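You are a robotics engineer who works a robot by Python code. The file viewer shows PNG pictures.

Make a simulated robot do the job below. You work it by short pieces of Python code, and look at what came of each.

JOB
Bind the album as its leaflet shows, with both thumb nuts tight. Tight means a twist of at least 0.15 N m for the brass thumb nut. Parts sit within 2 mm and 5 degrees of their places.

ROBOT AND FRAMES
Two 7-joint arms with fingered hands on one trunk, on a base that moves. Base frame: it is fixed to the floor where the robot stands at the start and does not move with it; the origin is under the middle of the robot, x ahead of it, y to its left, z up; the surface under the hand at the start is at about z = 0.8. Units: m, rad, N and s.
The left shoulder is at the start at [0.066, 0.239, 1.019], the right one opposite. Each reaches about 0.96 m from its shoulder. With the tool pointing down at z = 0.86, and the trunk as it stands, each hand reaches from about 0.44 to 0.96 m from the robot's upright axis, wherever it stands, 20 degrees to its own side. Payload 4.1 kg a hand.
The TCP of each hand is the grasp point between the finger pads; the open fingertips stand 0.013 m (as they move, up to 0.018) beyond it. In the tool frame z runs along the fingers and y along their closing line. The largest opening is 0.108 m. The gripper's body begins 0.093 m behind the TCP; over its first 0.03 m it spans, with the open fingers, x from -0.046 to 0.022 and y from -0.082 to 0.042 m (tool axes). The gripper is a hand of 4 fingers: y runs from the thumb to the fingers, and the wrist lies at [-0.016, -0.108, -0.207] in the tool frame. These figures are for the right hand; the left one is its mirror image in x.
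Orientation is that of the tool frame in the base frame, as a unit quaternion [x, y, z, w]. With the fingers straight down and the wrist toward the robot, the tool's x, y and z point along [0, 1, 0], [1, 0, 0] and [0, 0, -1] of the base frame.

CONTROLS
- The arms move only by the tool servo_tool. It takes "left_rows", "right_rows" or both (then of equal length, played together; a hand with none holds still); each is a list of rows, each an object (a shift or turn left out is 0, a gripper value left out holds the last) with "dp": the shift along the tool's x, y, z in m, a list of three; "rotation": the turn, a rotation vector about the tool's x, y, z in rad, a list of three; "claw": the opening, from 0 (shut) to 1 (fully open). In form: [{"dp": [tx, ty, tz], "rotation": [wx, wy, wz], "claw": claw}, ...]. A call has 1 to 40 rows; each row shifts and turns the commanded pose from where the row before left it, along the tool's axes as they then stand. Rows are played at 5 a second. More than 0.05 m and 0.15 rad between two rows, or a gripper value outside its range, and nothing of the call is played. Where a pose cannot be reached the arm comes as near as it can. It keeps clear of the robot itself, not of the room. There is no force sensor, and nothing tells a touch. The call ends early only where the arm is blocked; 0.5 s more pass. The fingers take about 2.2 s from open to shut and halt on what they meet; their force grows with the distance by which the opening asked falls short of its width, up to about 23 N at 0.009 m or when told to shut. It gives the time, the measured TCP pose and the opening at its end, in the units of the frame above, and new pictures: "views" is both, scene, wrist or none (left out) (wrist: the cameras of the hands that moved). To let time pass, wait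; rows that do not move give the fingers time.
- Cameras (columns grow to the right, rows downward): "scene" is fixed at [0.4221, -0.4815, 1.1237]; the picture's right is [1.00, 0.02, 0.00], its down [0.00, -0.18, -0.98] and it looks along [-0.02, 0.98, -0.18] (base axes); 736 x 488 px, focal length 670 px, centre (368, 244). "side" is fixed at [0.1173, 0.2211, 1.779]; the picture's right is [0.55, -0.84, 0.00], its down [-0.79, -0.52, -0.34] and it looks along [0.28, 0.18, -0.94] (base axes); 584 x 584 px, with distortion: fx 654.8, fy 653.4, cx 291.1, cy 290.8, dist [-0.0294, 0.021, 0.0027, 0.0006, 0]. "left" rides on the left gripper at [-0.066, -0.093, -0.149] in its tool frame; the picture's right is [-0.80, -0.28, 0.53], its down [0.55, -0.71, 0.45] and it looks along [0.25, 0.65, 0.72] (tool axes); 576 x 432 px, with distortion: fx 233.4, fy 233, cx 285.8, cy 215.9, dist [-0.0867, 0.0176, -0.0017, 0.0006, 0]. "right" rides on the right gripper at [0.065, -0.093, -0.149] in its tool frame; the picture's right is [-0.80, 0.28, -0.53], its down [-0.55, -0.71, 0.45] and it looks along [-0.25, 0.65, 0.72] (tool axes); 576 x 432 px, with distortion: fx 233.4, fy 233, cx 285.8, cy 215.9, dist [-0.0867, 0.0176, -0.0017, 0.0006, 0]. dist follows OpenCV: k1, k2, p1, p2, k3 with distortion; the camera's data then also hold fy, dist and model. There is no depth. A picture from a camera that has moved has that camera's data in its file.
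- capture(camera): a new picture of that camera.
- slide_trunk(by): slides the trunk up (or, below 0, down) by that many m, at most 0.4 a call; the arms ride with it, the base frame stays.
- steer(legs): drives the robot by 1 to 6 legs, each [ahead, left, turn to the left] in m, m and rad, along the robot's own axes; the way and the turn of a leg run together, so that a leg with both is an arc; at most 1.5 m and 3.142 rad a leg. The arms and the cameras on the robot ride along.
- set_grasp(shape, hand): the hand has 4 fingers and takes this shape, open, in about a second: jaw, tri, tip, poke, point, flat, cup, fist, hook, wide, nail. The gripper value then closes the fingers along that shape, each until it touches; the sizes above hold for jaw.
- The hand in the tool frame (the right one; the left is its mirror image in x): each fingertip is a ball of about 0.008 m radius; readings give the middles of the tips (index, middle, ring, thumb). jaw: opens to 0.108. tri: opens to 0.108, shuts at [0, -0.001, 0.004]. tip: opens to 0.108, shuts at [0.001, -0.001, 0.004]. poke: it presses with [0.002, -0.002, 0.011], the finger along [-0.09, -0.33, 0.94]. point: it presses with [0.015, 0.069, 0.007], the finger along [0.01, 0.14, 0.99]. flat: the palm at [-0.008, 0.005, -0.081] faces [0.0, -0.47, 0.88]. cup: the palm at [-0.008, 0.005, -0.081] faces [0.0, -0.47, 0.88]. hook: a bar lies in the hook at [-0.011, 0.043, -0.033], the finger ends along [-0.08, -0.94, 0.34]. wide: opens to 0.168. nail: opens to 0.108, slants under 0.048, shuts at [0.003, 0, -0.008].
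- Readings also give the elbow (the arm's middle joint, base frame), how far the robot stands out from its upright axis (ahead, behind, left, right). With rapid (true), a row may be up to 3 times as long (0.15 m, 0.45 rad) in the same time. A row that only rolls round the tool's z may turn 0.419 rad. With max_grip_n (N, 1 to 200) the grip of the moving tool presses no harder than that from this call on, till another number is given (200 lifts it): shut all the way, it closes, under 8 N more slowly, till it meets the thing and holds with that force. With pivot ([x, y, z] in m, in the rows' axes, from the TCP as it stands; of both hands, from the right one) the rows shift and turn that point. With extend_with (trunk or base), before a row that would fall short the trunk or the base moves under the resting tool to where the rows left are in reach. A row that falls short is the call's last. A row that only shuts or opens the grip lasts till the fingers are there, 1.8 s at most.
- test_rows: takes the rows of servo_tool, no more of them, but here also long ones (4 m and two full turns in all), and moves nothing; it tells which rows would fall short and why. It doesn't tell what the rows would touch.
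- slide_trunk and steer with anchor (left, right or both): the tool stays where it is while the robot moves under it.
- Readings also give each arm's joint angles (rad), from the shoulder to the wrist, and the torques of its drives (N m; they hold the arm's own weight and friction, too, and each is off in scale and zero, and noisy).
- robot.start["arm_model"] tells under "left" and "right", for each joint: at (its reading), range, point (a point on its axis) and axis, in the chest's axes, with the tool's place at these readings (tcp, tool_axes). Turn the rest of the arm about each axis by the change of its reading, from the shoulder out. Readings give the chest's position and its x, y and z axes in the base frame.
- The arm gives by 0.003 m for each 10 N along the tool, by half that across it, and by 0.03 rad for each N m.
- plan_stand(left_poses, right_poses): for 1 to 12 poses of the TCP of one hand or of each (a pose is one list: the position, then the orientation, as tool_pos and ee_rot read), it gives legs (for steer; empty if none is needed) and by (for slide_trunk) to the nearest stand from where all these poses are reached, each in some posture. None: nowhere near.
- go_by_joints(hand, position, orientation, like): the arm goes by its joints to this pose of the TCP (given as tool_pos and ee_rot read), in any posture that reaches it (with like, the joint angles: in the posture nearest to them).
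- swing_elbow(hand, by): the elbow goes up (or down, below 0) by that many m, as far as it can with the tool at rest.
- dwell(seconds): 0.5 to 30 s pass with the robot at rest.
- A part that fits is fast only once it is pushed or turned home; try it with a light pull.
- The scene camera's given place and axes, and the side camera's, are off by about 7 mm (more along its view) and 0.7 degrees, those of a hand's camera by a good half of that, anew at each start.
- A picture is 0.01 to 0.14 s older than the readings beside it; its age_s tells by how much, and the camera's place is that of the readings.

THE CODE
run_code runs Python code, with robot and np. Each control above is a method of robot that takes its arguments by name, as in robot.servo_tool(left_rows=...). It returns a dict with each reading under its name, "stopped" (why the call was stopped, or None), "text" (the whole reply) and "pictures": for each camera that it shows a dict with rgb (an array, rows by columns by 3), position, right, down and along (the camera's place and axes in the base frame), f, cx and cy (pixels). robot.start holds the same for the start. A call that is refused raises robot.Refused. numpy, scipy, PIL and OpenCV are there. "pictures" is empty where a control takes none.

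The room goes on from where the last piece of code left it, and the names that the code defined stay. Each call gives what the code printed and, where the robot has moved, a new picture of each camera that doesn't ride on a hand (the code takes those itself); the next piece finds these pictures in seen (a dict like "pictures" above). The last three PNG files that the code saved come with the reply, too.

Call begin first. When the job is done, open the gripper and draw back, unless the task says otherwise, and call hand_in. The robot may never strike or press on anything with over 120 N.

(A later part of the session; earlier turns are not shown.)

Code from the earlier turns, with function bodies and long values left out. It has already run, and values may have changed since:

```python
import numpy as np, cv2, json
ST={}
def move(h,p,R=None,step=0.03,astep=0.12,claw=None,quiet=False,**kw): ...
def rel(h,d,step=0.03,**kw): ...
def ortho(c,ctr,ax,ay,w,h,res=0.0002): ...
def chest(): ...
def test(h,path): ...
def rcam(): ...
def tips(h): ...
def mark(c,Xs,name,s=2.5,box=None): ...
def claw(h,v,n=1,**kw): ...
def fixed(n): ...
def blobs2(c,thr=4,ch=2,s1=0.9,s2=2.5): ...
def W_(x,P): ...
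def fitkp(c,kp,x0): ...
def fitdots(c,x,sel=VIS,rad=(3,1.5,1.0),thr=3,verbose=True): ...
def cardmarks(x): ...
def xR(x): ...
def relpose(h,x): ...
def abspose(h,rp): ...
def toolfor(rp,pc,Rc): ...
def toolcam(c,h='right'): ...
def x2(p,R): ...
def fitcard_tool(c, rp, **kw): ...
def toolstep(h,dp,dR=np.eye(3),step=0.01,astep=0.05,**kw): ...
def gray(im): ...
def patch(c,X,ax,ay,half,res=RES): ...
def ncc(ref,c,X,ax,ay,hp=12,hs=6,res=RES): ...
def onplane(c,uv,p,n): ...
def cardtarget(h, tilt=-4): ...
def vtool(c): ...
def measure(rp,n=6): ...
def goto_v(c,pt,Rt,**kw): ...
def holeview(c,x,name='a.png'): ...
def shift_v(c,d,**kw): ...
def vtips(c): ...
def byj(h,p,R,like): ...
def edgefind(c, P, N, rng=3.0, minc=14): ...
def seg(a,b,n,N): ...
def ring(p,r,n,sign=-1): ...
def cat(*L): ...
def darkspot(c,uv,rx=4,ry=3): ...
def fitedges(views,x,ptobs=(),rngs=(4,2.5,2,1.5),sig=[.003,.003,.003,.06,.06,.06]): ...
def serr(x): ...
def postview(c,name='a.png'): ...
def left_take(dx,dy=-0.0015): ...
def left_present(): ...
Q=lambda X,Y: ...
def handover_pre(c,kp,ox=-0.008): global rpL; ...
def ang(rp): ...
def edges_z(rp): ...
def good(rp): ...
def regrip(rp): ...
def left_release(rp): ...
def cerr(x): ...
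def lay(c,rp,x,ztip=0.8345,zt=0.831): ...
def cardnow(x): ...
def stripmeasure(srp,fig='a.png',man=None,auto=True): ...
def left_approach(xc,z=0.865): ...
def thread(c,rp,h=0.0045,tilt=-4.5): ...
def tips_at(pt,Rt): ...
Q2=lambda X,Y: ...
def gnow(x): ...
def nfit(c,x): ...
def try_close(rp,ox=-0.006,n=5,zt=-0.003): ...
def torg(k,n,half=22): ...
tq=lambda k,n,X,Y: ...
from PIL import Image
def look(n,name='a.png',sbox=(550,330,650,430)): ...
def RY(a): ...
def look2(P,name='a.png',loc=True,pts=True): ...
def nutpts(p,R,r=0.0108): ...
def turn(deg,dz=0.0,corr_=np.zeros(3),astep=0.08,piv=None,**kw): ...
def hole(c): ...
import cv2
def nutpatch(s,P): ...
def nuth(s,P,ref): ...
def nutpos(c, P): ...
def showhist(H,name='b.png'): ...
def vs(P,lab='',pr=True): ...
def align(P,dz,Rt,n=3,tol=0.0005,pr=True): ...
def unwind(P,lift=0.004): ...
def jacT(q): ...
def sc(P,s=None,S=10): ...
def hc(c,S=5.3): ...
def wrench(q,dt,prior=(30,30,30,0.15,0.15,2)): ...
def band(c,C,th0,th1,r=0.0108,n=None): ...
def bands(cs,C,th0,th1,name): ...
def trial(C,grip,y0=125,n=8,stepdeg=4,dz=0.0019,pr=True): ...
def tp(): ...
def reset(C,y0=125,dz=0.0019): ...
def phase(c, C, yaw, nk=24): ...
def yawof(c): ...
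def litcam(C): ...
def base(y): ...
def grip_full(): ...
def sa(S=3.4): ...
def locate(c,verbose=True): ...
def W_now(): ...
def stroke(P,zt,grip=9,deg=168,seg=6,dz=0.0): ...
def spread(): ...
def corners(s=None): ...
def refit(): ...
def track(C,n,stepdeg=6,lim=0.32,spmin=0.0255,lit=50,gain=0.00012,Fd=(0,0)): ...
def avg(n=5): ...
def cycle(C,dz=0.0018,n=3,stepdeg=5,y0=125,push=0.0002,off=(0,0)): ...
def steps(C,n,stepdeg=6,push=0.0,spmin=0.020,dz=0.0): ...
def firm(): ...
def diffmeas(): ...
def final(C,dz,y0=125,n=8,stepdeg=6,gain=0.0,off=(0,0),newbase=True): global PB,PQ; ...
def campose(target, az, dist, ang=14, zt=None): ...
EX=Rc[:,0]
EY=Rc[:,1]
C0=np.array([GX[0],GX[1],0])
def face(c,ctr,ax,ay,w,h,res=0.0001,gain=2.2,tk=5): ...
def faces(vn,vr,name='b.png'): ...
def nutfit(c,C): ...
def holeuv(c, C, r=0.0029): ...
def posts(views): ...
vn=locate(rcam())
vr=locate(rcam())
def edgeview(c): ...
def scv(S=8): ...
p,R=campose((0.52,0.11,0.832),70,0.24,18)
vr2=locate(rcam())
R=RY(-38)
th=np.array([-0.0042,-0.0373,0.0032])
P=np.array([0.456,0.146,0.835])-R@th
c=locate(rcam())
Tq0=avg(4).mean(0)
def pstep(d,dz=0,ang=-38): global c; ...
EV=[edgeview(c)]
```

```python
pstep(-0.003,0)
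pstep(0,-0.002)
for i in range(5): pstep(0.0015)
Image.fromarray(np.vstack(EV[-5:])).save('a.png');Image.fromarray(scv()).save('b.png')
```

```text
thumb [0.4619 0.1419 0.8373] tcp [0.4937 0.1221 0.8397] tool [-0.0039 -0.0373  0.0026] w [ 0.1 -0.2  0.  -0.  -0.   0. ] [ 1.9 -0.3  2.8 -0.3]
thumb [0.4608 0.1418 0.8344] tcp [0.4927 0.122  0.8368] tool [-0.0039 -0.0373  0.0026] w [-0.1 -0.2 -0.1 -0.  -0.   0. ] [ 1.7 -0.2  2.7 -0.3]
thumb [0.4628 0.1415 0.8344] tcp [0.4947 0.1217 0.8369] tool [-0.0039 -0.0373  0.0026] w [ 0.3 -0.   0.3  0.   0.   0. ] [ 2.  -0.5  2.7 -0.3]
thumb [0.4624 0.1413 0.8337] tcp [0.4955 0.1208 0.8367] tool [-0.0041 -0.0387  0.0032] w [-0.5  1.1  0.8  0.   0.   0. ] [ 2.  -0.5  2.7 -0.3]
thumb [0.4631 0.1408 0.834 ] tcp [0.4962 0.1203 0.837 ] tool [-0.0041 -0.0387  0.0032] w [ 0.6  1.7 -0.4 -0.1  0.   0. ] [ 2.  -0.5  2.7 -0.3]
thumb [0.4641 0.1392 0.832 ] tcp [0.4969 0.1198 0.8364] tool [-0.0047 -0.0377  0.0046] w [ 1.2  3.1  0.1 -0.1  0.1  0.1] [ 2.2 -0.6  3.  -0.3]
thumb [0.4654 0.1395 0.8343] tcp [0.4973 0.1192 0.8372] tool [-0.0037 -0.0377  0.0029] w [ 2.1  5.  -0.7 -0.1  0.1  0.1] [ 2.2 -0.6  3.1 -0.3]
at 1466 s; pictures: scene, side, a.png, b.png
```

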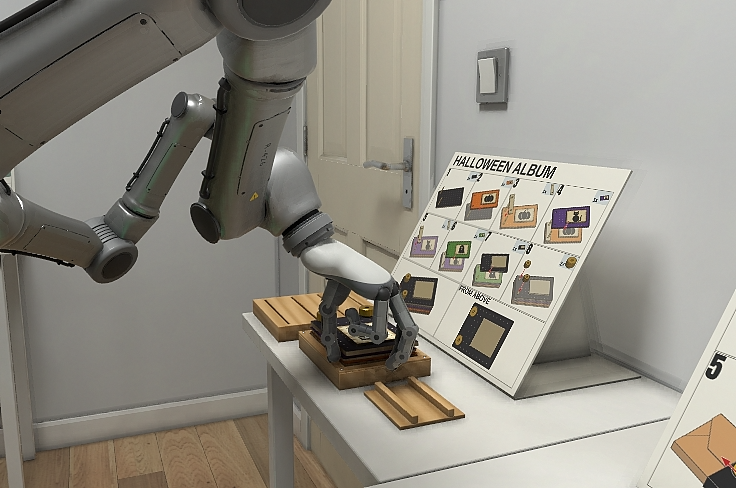

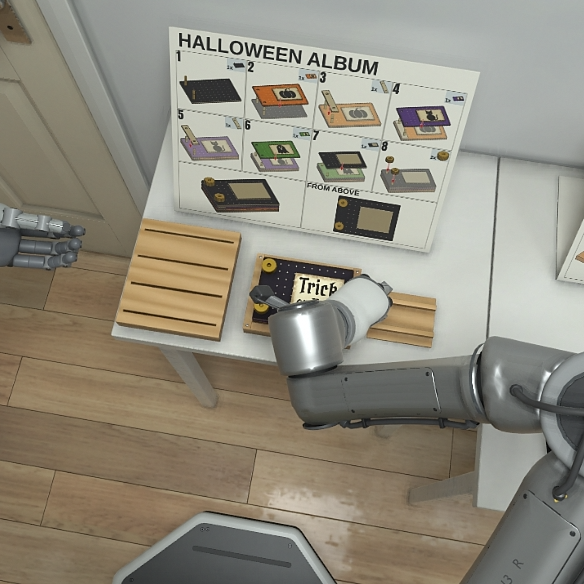

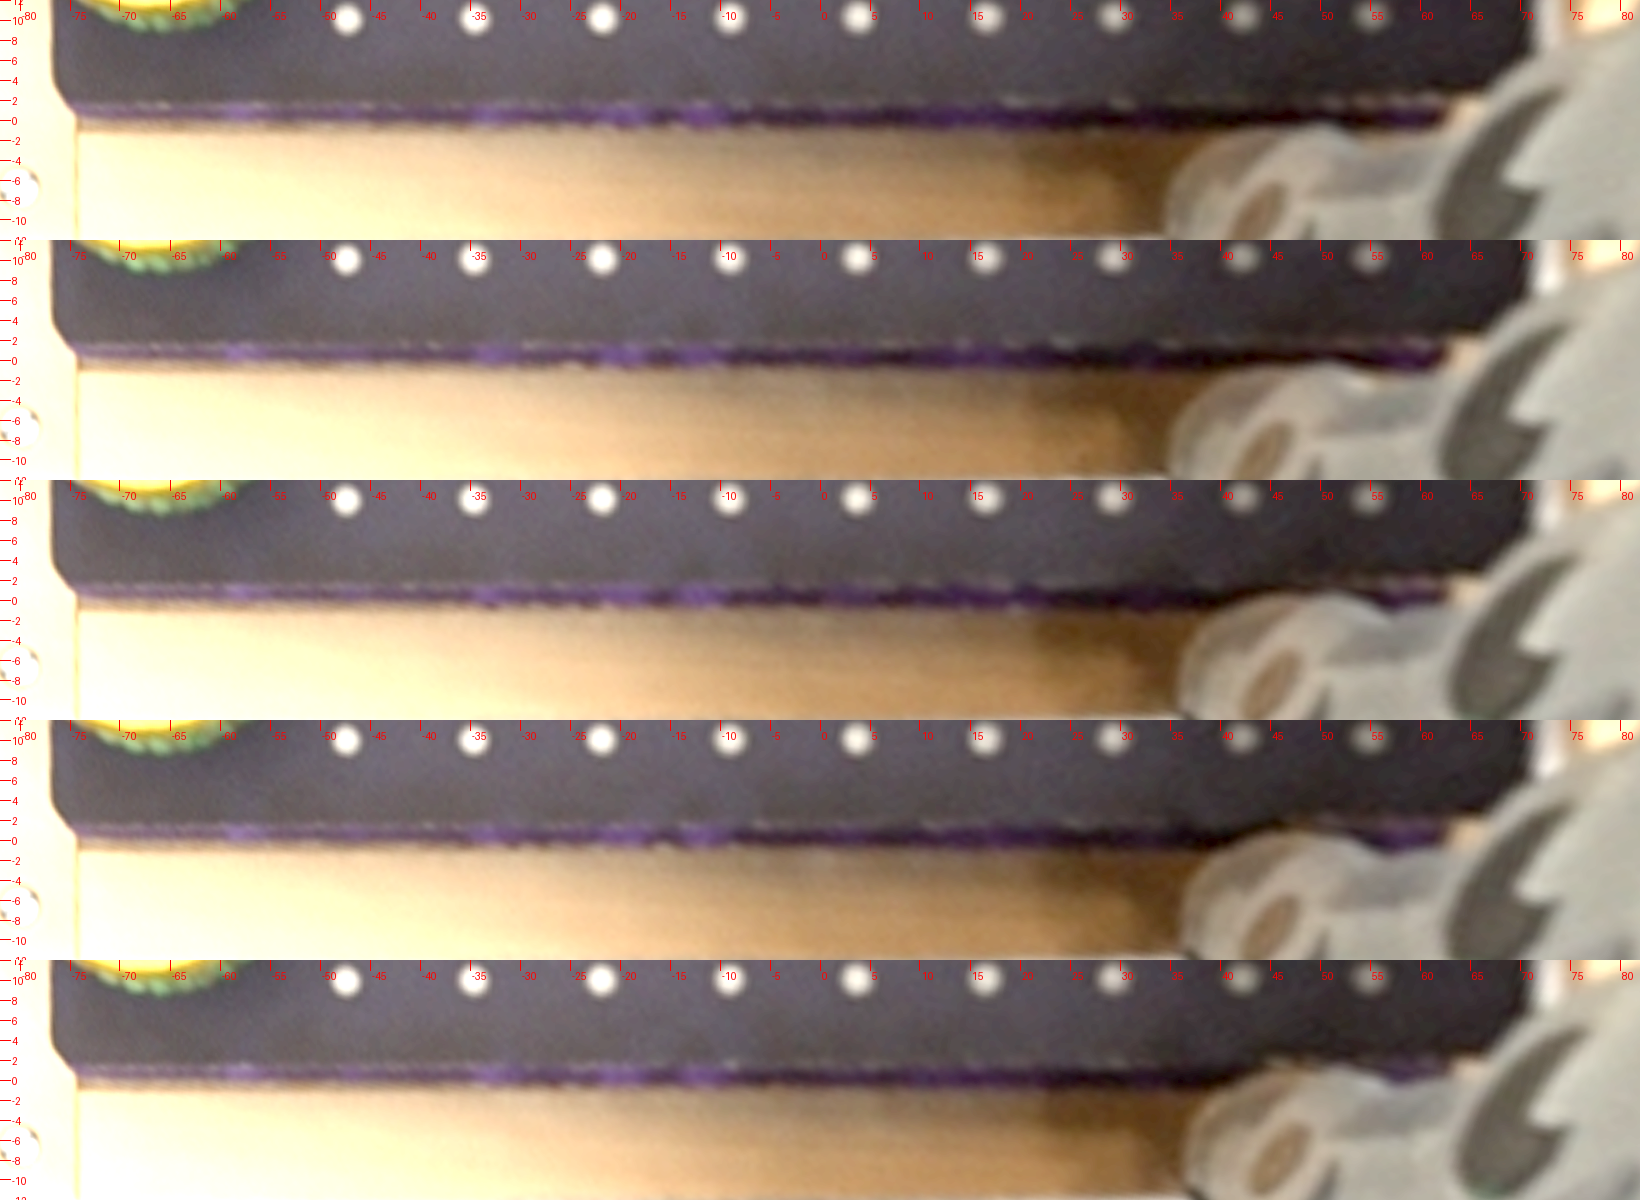

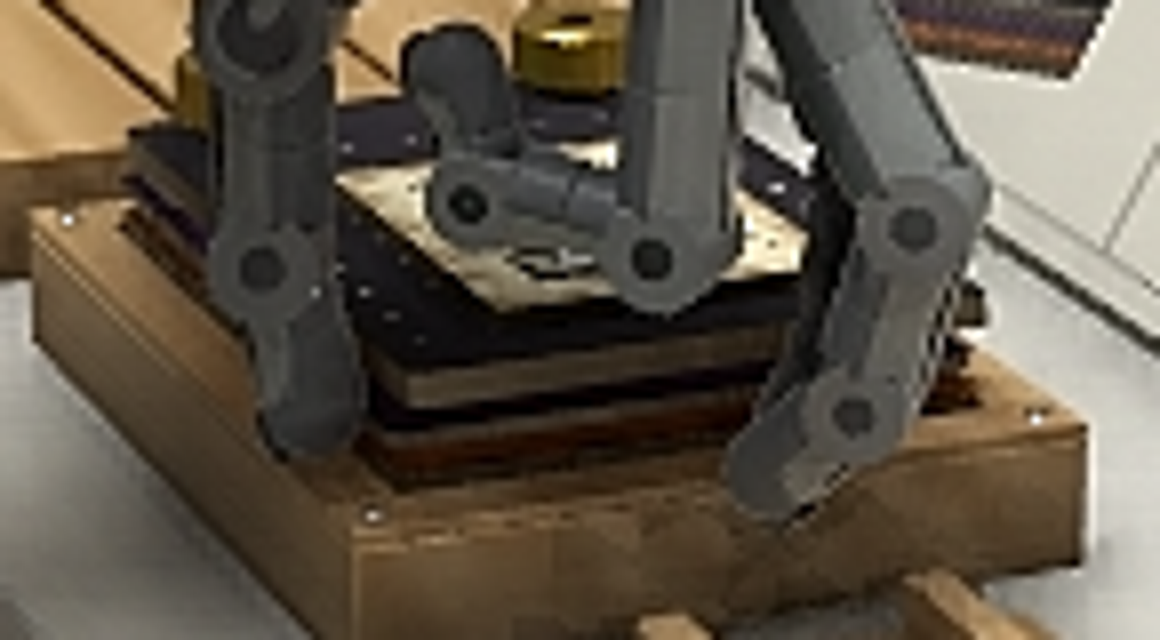

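```python
for i in range(4): pstep(0.0013,0,-25)
Image.fromarray(np.vstack(EV[-5:])).save('a.png');Image.fromarray(scv()).save('b.png')
```

```text
thumb [0.4655 0.1385 0.8341] tcp [0.4975 0.1183 0.837 ] tool [-0.0037 -0.0377  0.0029] w [ 1.9  6.  -1.5 -0.2  0.1  0.1] [ 2.3 -0.6  3.1 -0.3]
thumb [0.4657 0.1381 0.8346] tcp [0.4972 0.1182 0.8371] tool [-0.0036 -0.0371  0.0025] w [ 2.4  7.5 -1.3 -0.1  0.2  0.1] [ 2.2 -0.6  3.8 -0.3]
thumb [0.4643 0.1372 0.8333] tcp [0.4979 0.1175 0.8369] tool [-0.0051 -0.0386  0.0037] w [ 3.   8.9 -1.3 -0.2  0.2  0.1] [ 2.5 -1.1  4.2 -0.3]
thumb [0.4649 0.137  0.8334] tcp [0.4985 0.1174 0.837 ] tool [-0.0051 -0.0386  0.0037] w [ 3.4 10.3 -0.4 -0.2  0.2  0.2] [ 2.7 -1.1  4.4 -0.2]
at 1473 s; pictures: scene, side, a.png, b.png
```

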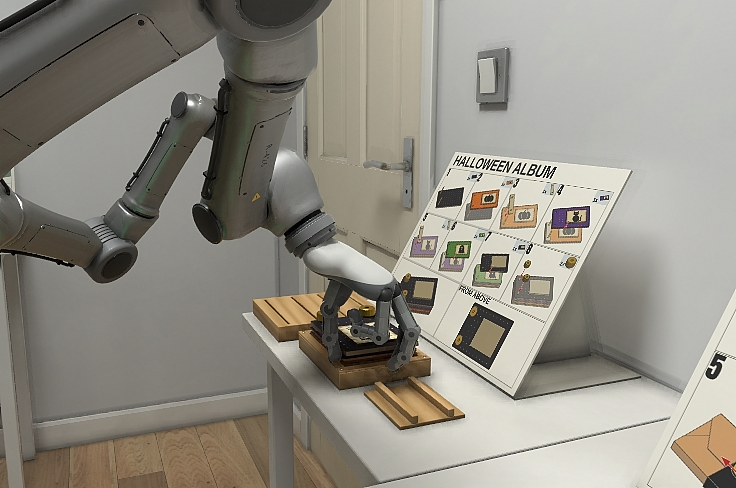

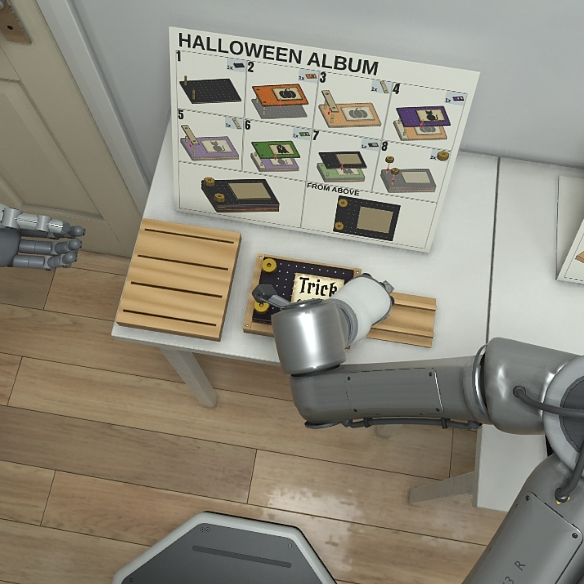

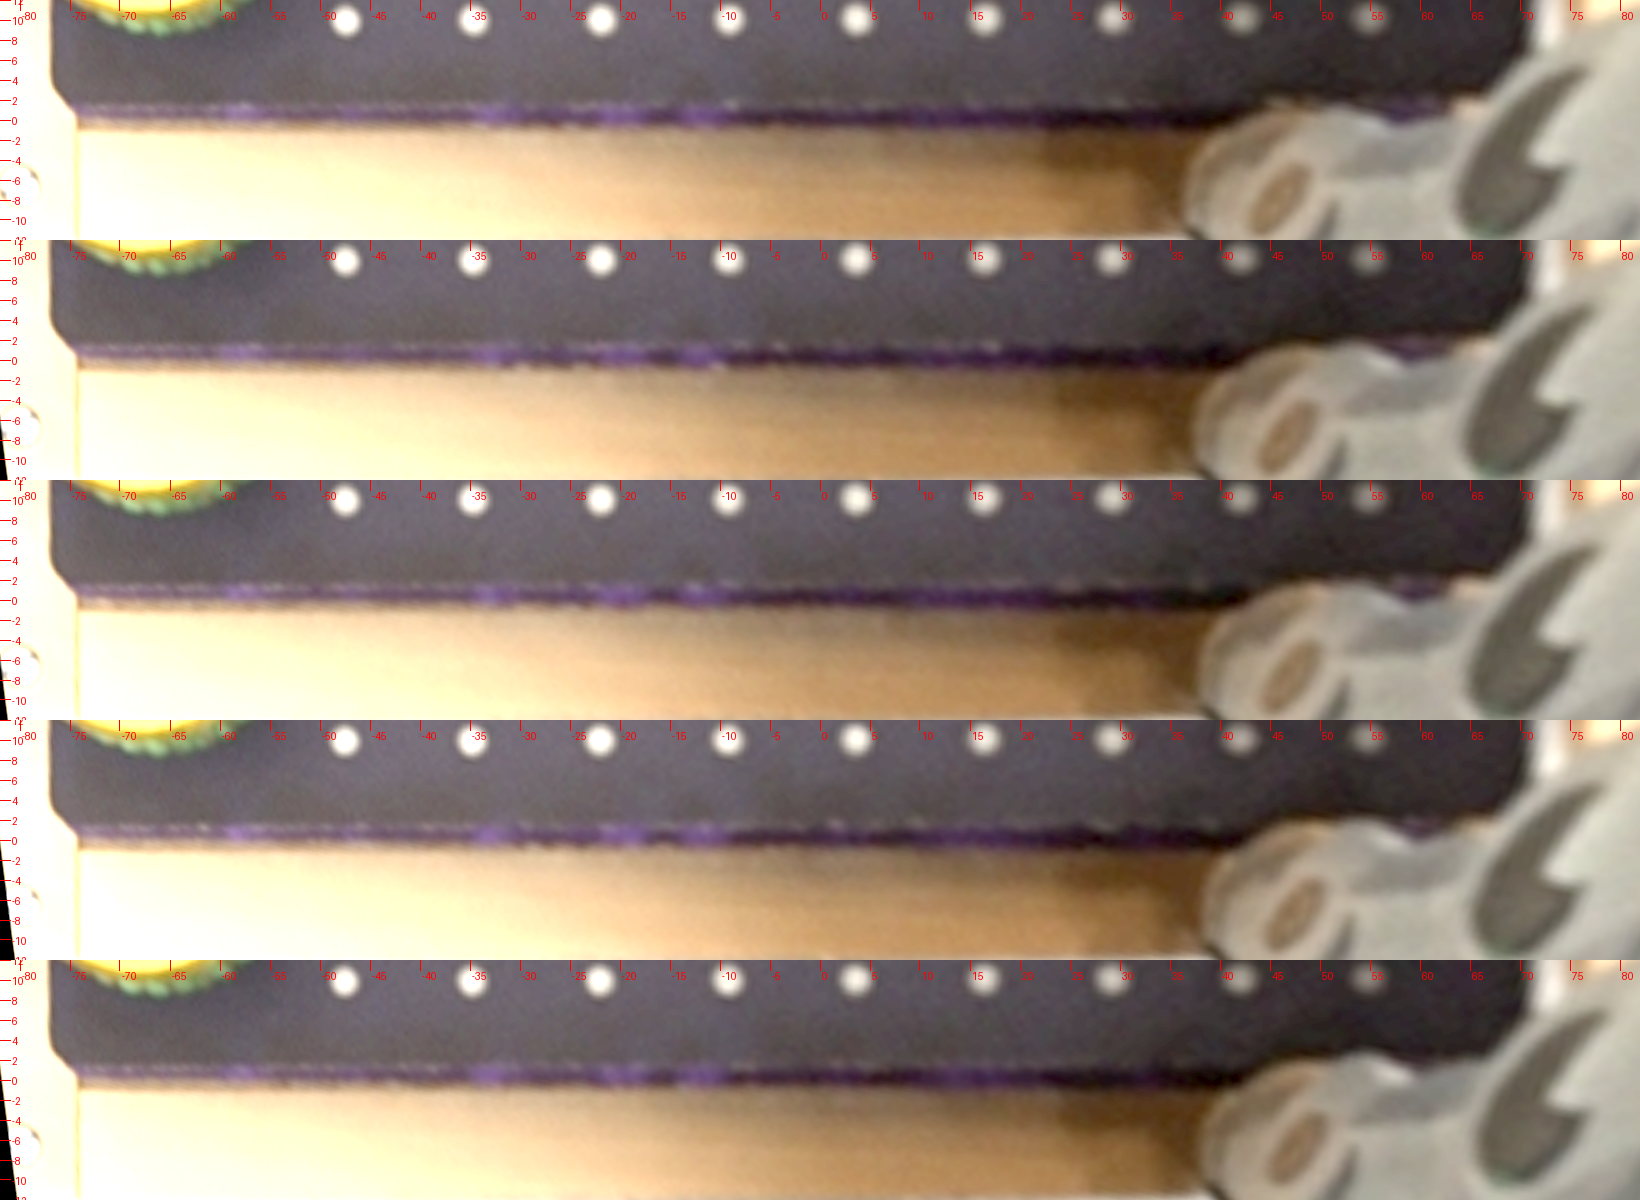

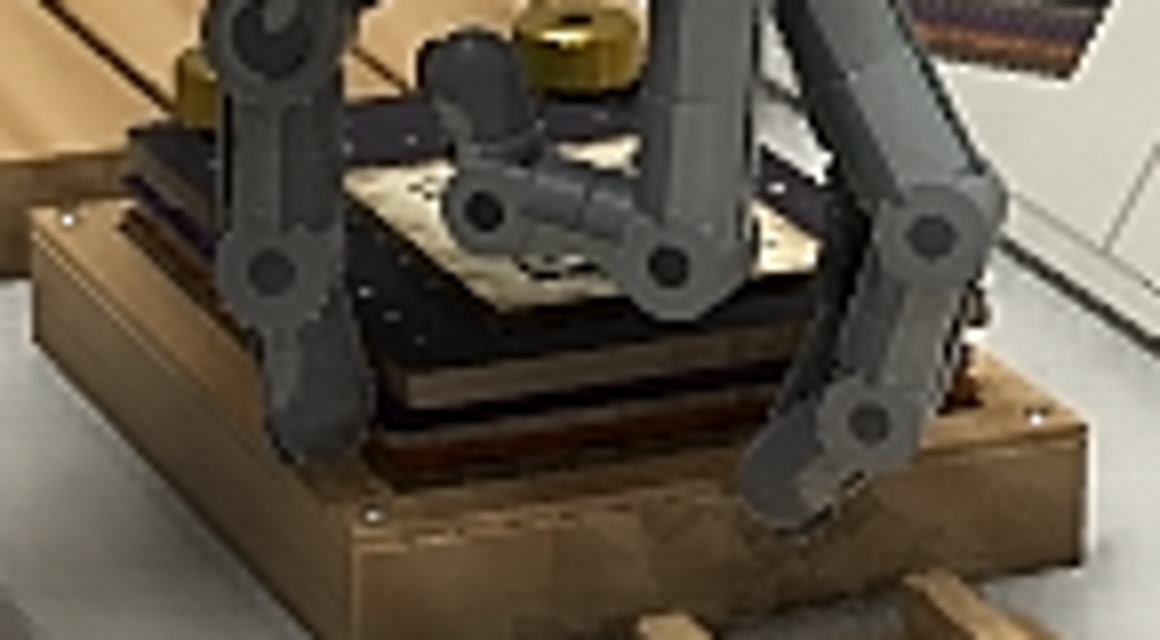

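```python
shift_v(c,[-0.016,0.007,0.0005],step=0.003)
c=locate(rcam());print(vtips(c)[3].round(4),c['position'].round(4));EV.append(edgeview(c))
rel('right',[0,0,0.03],step=0.01)
VW=[]
for (P,yaw) in (([0.505,0.075,0.87],-38),([0.515,0.10,0.875],-38),([0.535,0.10,0.875],-10)):
    move('right',P,RY(yaw),quiet=True);cc=locate(rcam());print(cc['position'].round(4));VW.append(cc)
def edgeview2(c,gain=1.6): return np.array(face(c,C0-0.050*EX+[0,0,0.8319],-EY,-EX,0.164,0.024,gain=gain))
Image.fromarray(np.vstack([edgeview2(x) for x in [c]+VW])).save('a.png');print(corners())
```

```text
locate n 37 near 0 dots 30 rms 0.06 shift [-0.5 -0.9  0. ] [ 0.02 -0.4   0.17]
[0.463  0.1373 0.834 ] [0.4516 0.2287 0.9831]
locate n 34 near 0 dots 27 rms 0.11 shift [-0.7 -0.7  1. ] [-0.14 -0.33  0.04]
[0.4735 0.1802 1.0156]
locate n 41 near 0 dots 30 rms 0.09 shift [ 0.5 -0.7  0.4] [-0.01 -0.26  0.08]
[0.4797 0.2055 1.02  ]
locate n 70 near 0 dots 30 rms 0.13 shift [-0.1 -0.8  0.1] [-0.   -0.19  0.1 ]
[0.4547 0.177  1.0216]
[(np.float64(1.4), np.float64(-0.2)), (np.float64(1.9), np.float64(-0.5))]
at 1479 s; pictures: scene, side, a.png
```

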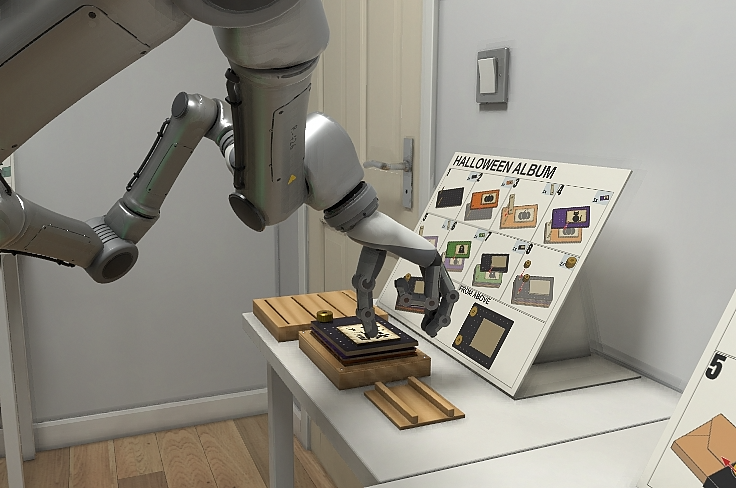

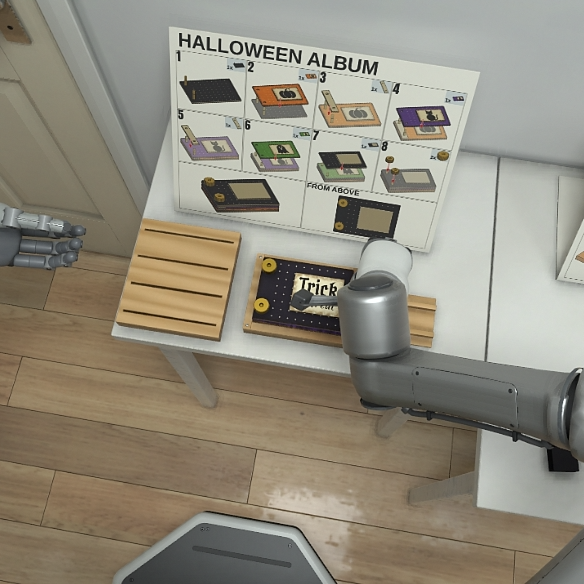

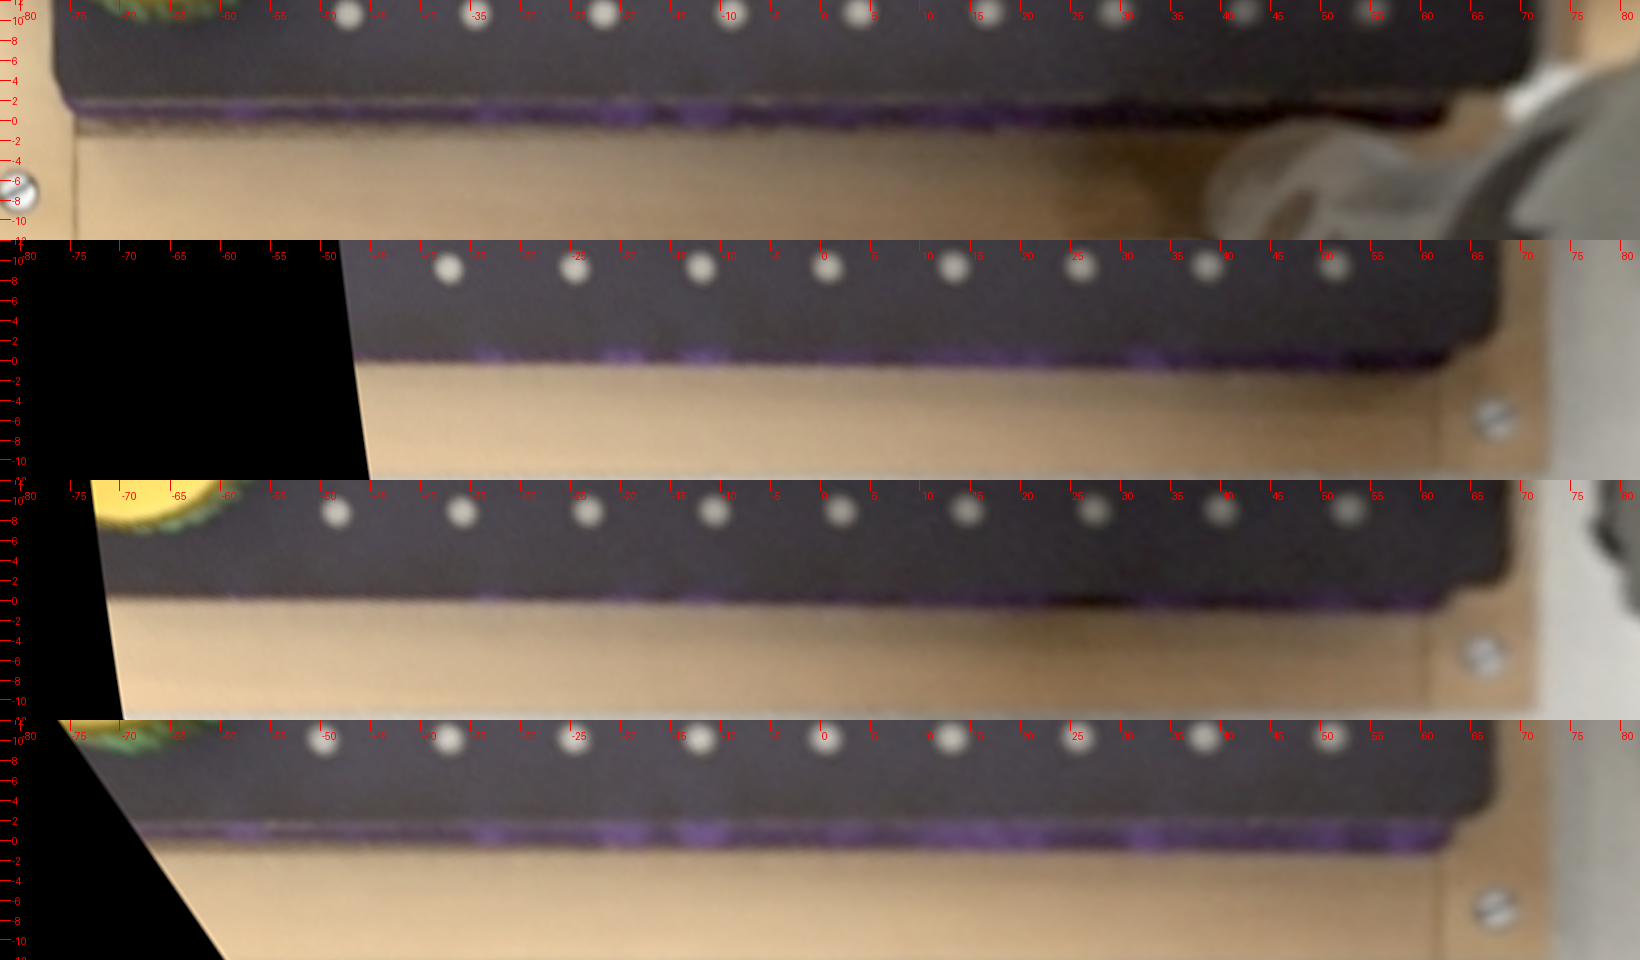

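```python
def edgefit(c,z,x0,ys,sign=-1,hw=0.004):
    # position (mm along EX from C0) of the dark->bright step, per y station
    out=[]
    for y in ys:
        im=ortho(c,C0+x0*EX+y*EY+[0,0,z],-EY,sign*EX,0.006,2*hw,0.00005).astype(float).mean(2).mean(1)
        g=np.gradient(cv2.GaussianBlur(im[:,None],(1,0),0,sigmaY=4)[:,0]);k=np.argmax(g[10:-10])+10
        a=max(k-16,0);b=min(k+17,len(g));w=np.clip(g[a:b]-0.3*g[k],0,None);kk=(w*np.arange(a,b)).sum()/w.sum()
        out.append((x0+sign*((kk+0.5)*0.00005-hw))*1e3)
    return np.array(out)
ys=np.arange(0.04,-0.056,-0.01)
for cc in VW:
    e=edgefit(cc,0.8319,-0.050,ys);k=np.polyfit(ys*1e3,e,1);print(e.round(2),'at centre',np.polyval(k,6).round(2),'deg',np.degrees(-k[0]).round(2))
cc=refit();print(cc['position'])
move('right',[0.57,0.12,0.885],RY(-20),quiet=True);c5=locate(rcam());print(c5['position'])
move('right',[0.565,0.12,0.885],RY(-40),quiet=True);c6=locate(rcam());print(c6['position'])
for cc in (c5,c6):
    for x0,s in ((-0.0485,-1),(0.050,1)):
        e=edgefit(cc,0.8412,x0,ys,s);k=np.polyfit(ys*1e3,e,1);print(e.round(2),'at centre',np.polyval(k,6).round(2),'deg',np.degrees(-k[0]).round(2))
face(c6, C0+[0,0,0.8412], -EY, -EX, 0.184,0.136, gain=1.6).save('a.png')
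```

```text
[-50.45 -50.46 -50.5  -50.57 -50.68 -50.8  -50.95 -51.08 -51.25 -51.38] at centre -50.69 deg -0.63
[-50.17 -50.21 -50.31 -50.5  -50.64 -50.84 -50.96 -51.09 -51.22 -51.39] at centre -50.58 deg -0.82
[-51.21 -51.23 -51.31 -51.3  -51.21 -51.24 -51.32 -51.28 -51.38 -51.5 ] at centre -51.27 deg -0.13
card offset mm [ 0.9 -1.1 18. ] yaw 0.18 thumb [0.5084 0.2012 0.9025]
[ 0.5227  0.1855  0.8411 -0.005   0.0031  0.0089]
[0.4366 0.251  1.0503]
locate n 80 near 0 dots 30 rms 0.09 shift [0.2 0.2 0.7] [ 0.25 -0.08  0.09]
[0.5018 0.2067 1.0326]
locate n 51 near 0 dots 26 rms 0.11 shift [-1.8 -0.3  1.1] [ 0.07 -0.31  0.01]
[0.5349 0.2286 1.03  ]
[-49.08 -49.05 -49.03 -49.07 -49.2  -49.36 -49.52 -49.55 -49.84 -49.99] at centre -49.25 deg -0.62
[50.34 50.47 50.54 50.61 50.69 50.71 50.75 50.76 50.82 50.91] at centre 50.6 deg 0.32
code177:9: RuntimeWarning: invalid value encountered in scalar divide
  a=max(k-16,0);b=min(k+17,len(g));w=np.clip(g[a:b]-0.3*g[k],0,None);kk=(w*np.arange(a,b)).sum()/w.sum()
[   nan    nan    nan -44.98 -48.95 -48.95 -48.9  -48.85 -48.82 -48.84] at centre nan deg nan
[50.42 50.49 50.55 50.62 50.66 50.77 50.84 50.96 50.98 51.04] at centre 50.66 deg 0.41
at 1483 s; pictures: scene, side, a.png
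```

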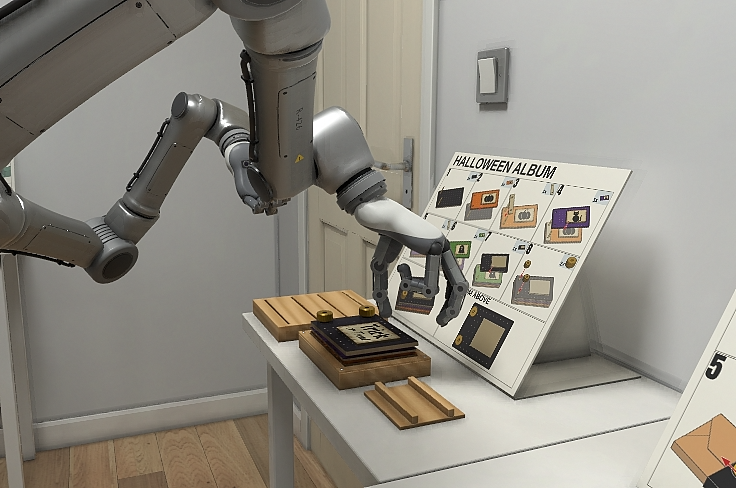

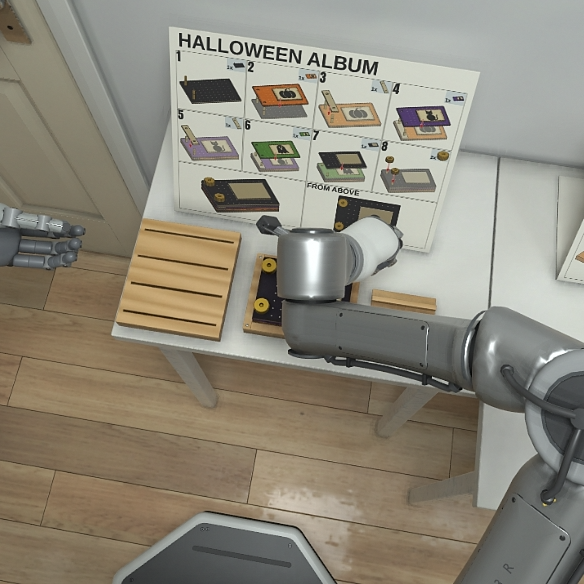

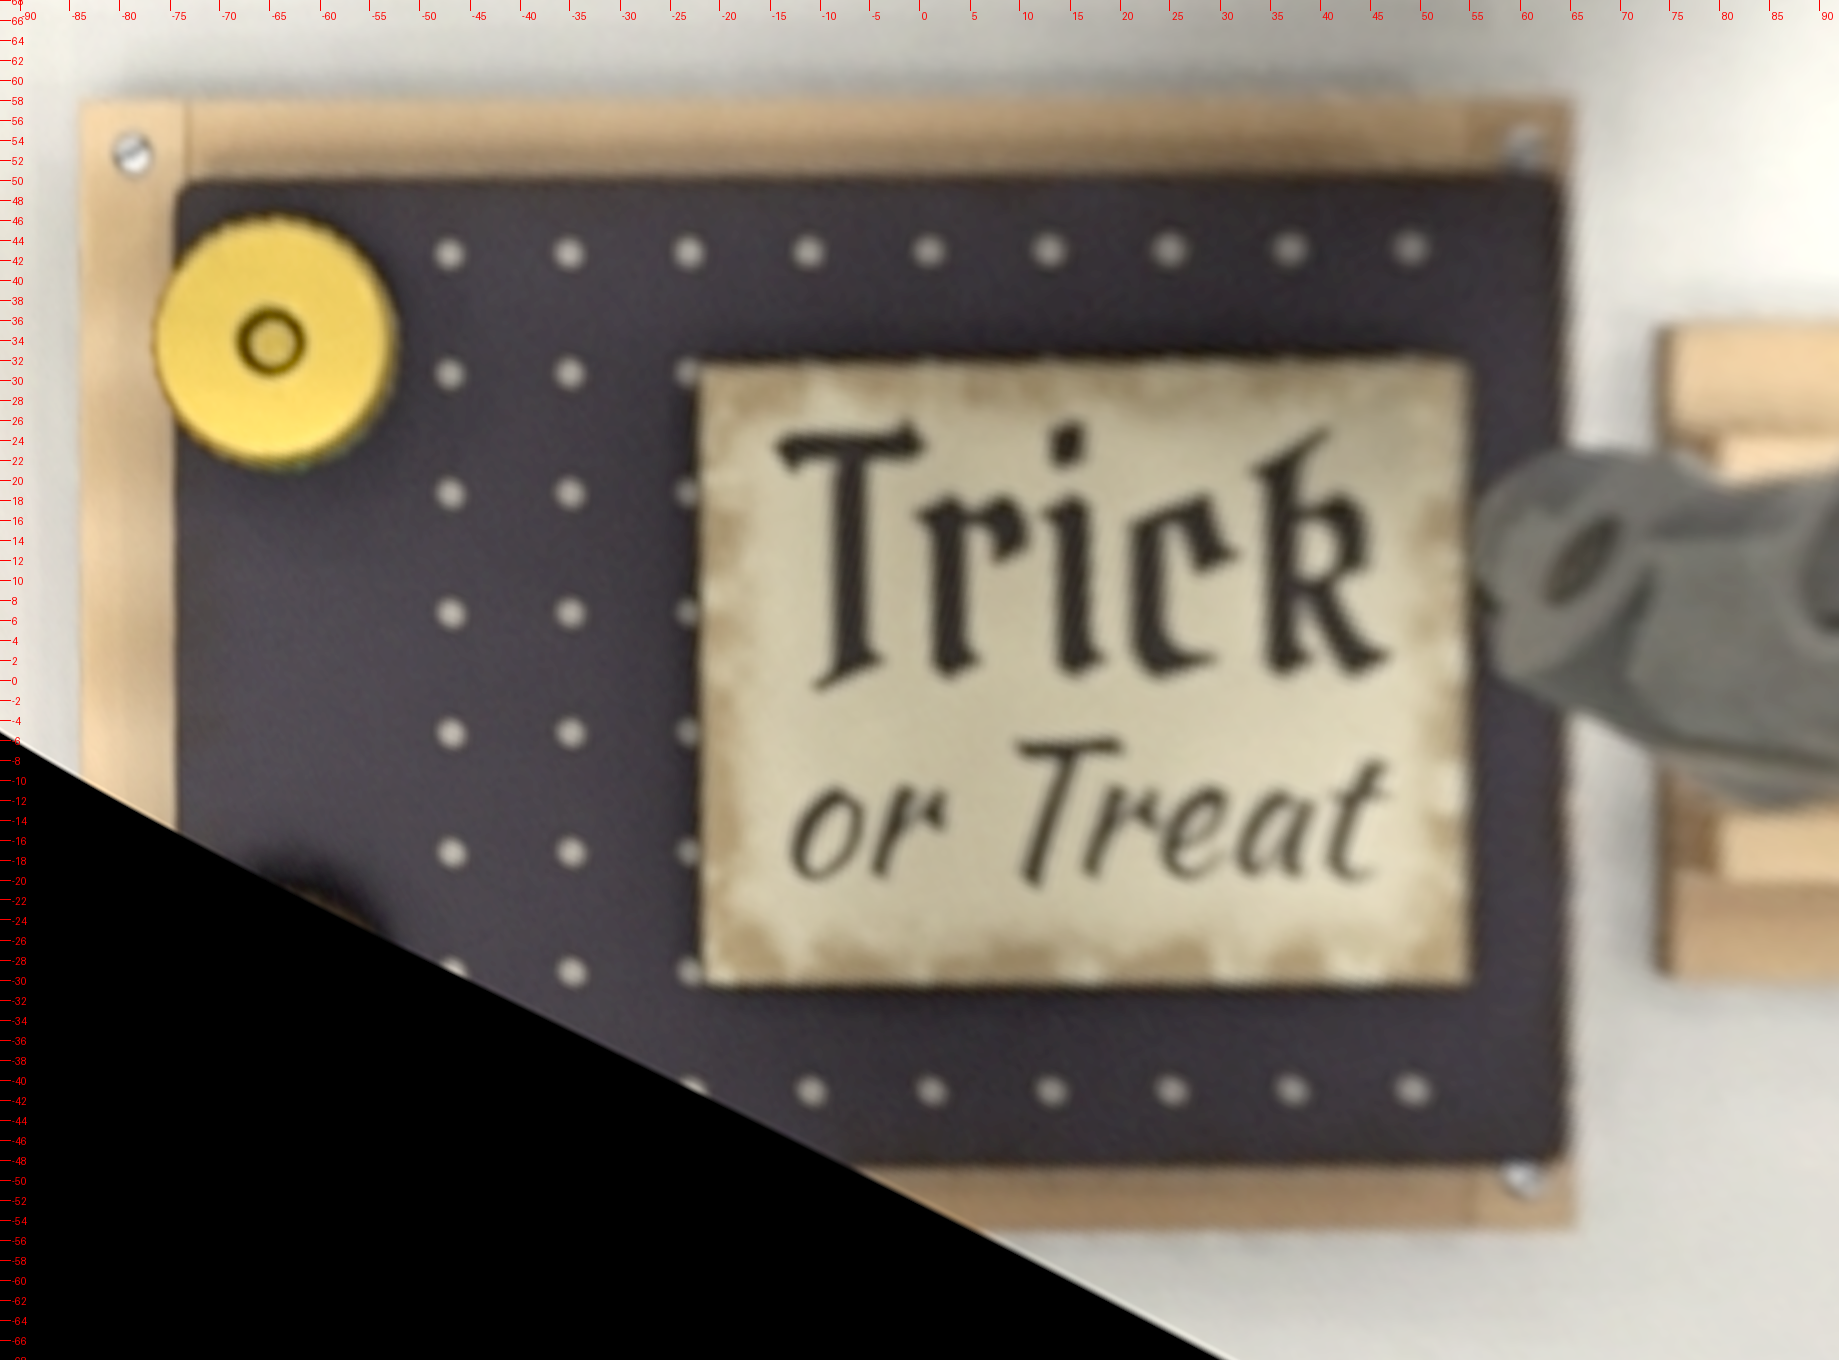

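```python
rel('right',[0,0,0.025])
PV=[]
for P,yaw in (([0.55,0.20,0.905],0),([0.585,0.235,0.905],40),([0.57,0.27,0.905],75)):
    move('right',P,RY(yaw),quiet=True);cc=locate(rcam());PV.append(cc);print(cc['position'].round(3))
posts(PV)
move('right',[0.568,0.057,0.92],RY(70),quiet=True)
p,R=campose((0.52,0.11,0.832),70,0.24,18); p[2]=max(p[2],0.885)
move('right',p,R,quiet=True);vr3=locate(rcam())
rel('right',[0,0,0.035])
p,R=campose((0.475,0.19,0.832),0,0.24,18);print(p)
test('right',[([p[0],p[1],0.92],R),(p,R)])
faces(vn,vr3,'b.png')
Image.fromarray(sa(9)).save('a.png');print(corners())
```

```text
locate n 153 near 0 dots 28 rms 0.04 shift [ 1.  -0.2 -0. ] [ 0.1  -0.07  0.04]
[0.456 0.263 1.049]
locate n 73 near 0 dots 27 rms 0.04 shift [ 1.3  0.4 -0.5] [-0.06 -0.12 -0.1 ]
[0.472 0.221 1.05 ]
locate n 46 near 0 dots 26 rms 0.06 shift [1.4 1.7 0.6] [ 0.03 -0.31 -0.02]
[0.488 0.195 1.051]
[(array([0.4899, 0.2497]), np.float64(3.21), np.int64(24)), (array([0.49  , 0.2496]), np.float64(3.22), np.int64(24)), (array([0.4901, 0.2495]), np.float64(3.26), np.int64(24))]
[(array([0.5538, 0.2501]), np.float64(3.21), np.int64(24)), (array([0.5538, 0.2501]), np.float64(3.31), np.int64(24)), (array([0.5538, 0.2501]), np.float64(3.21), np.int64(24))]
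posts [0.49   0.2496 0.8543] [0.5538 0.2501 0.8546] dist 63.8 yaw-ideal 0.09 dot-centre offset mm [ 0.6 -0.8]
locate n 126 near 0 dots 30 rms 0.07 shift [2.9 0.1 0.4] [ 0.07 -0.3   0.03]
[0.4417 0.1262 0.8902]
every row is in reach
right fingertips at the last pose, as now bent (base frame): [[0.381, 0.319, 0.885], [0.39, 0.303, 0.886], [0.356, 0.269, 0.95], [0.32, 0.277, 0.887]]
[(np.float64(1.4), np.float64(0.0)), (np.float64(2.3), np.float64(-0.3))]
at 1492 s; pictures: scene, side, b.png, a.png
```

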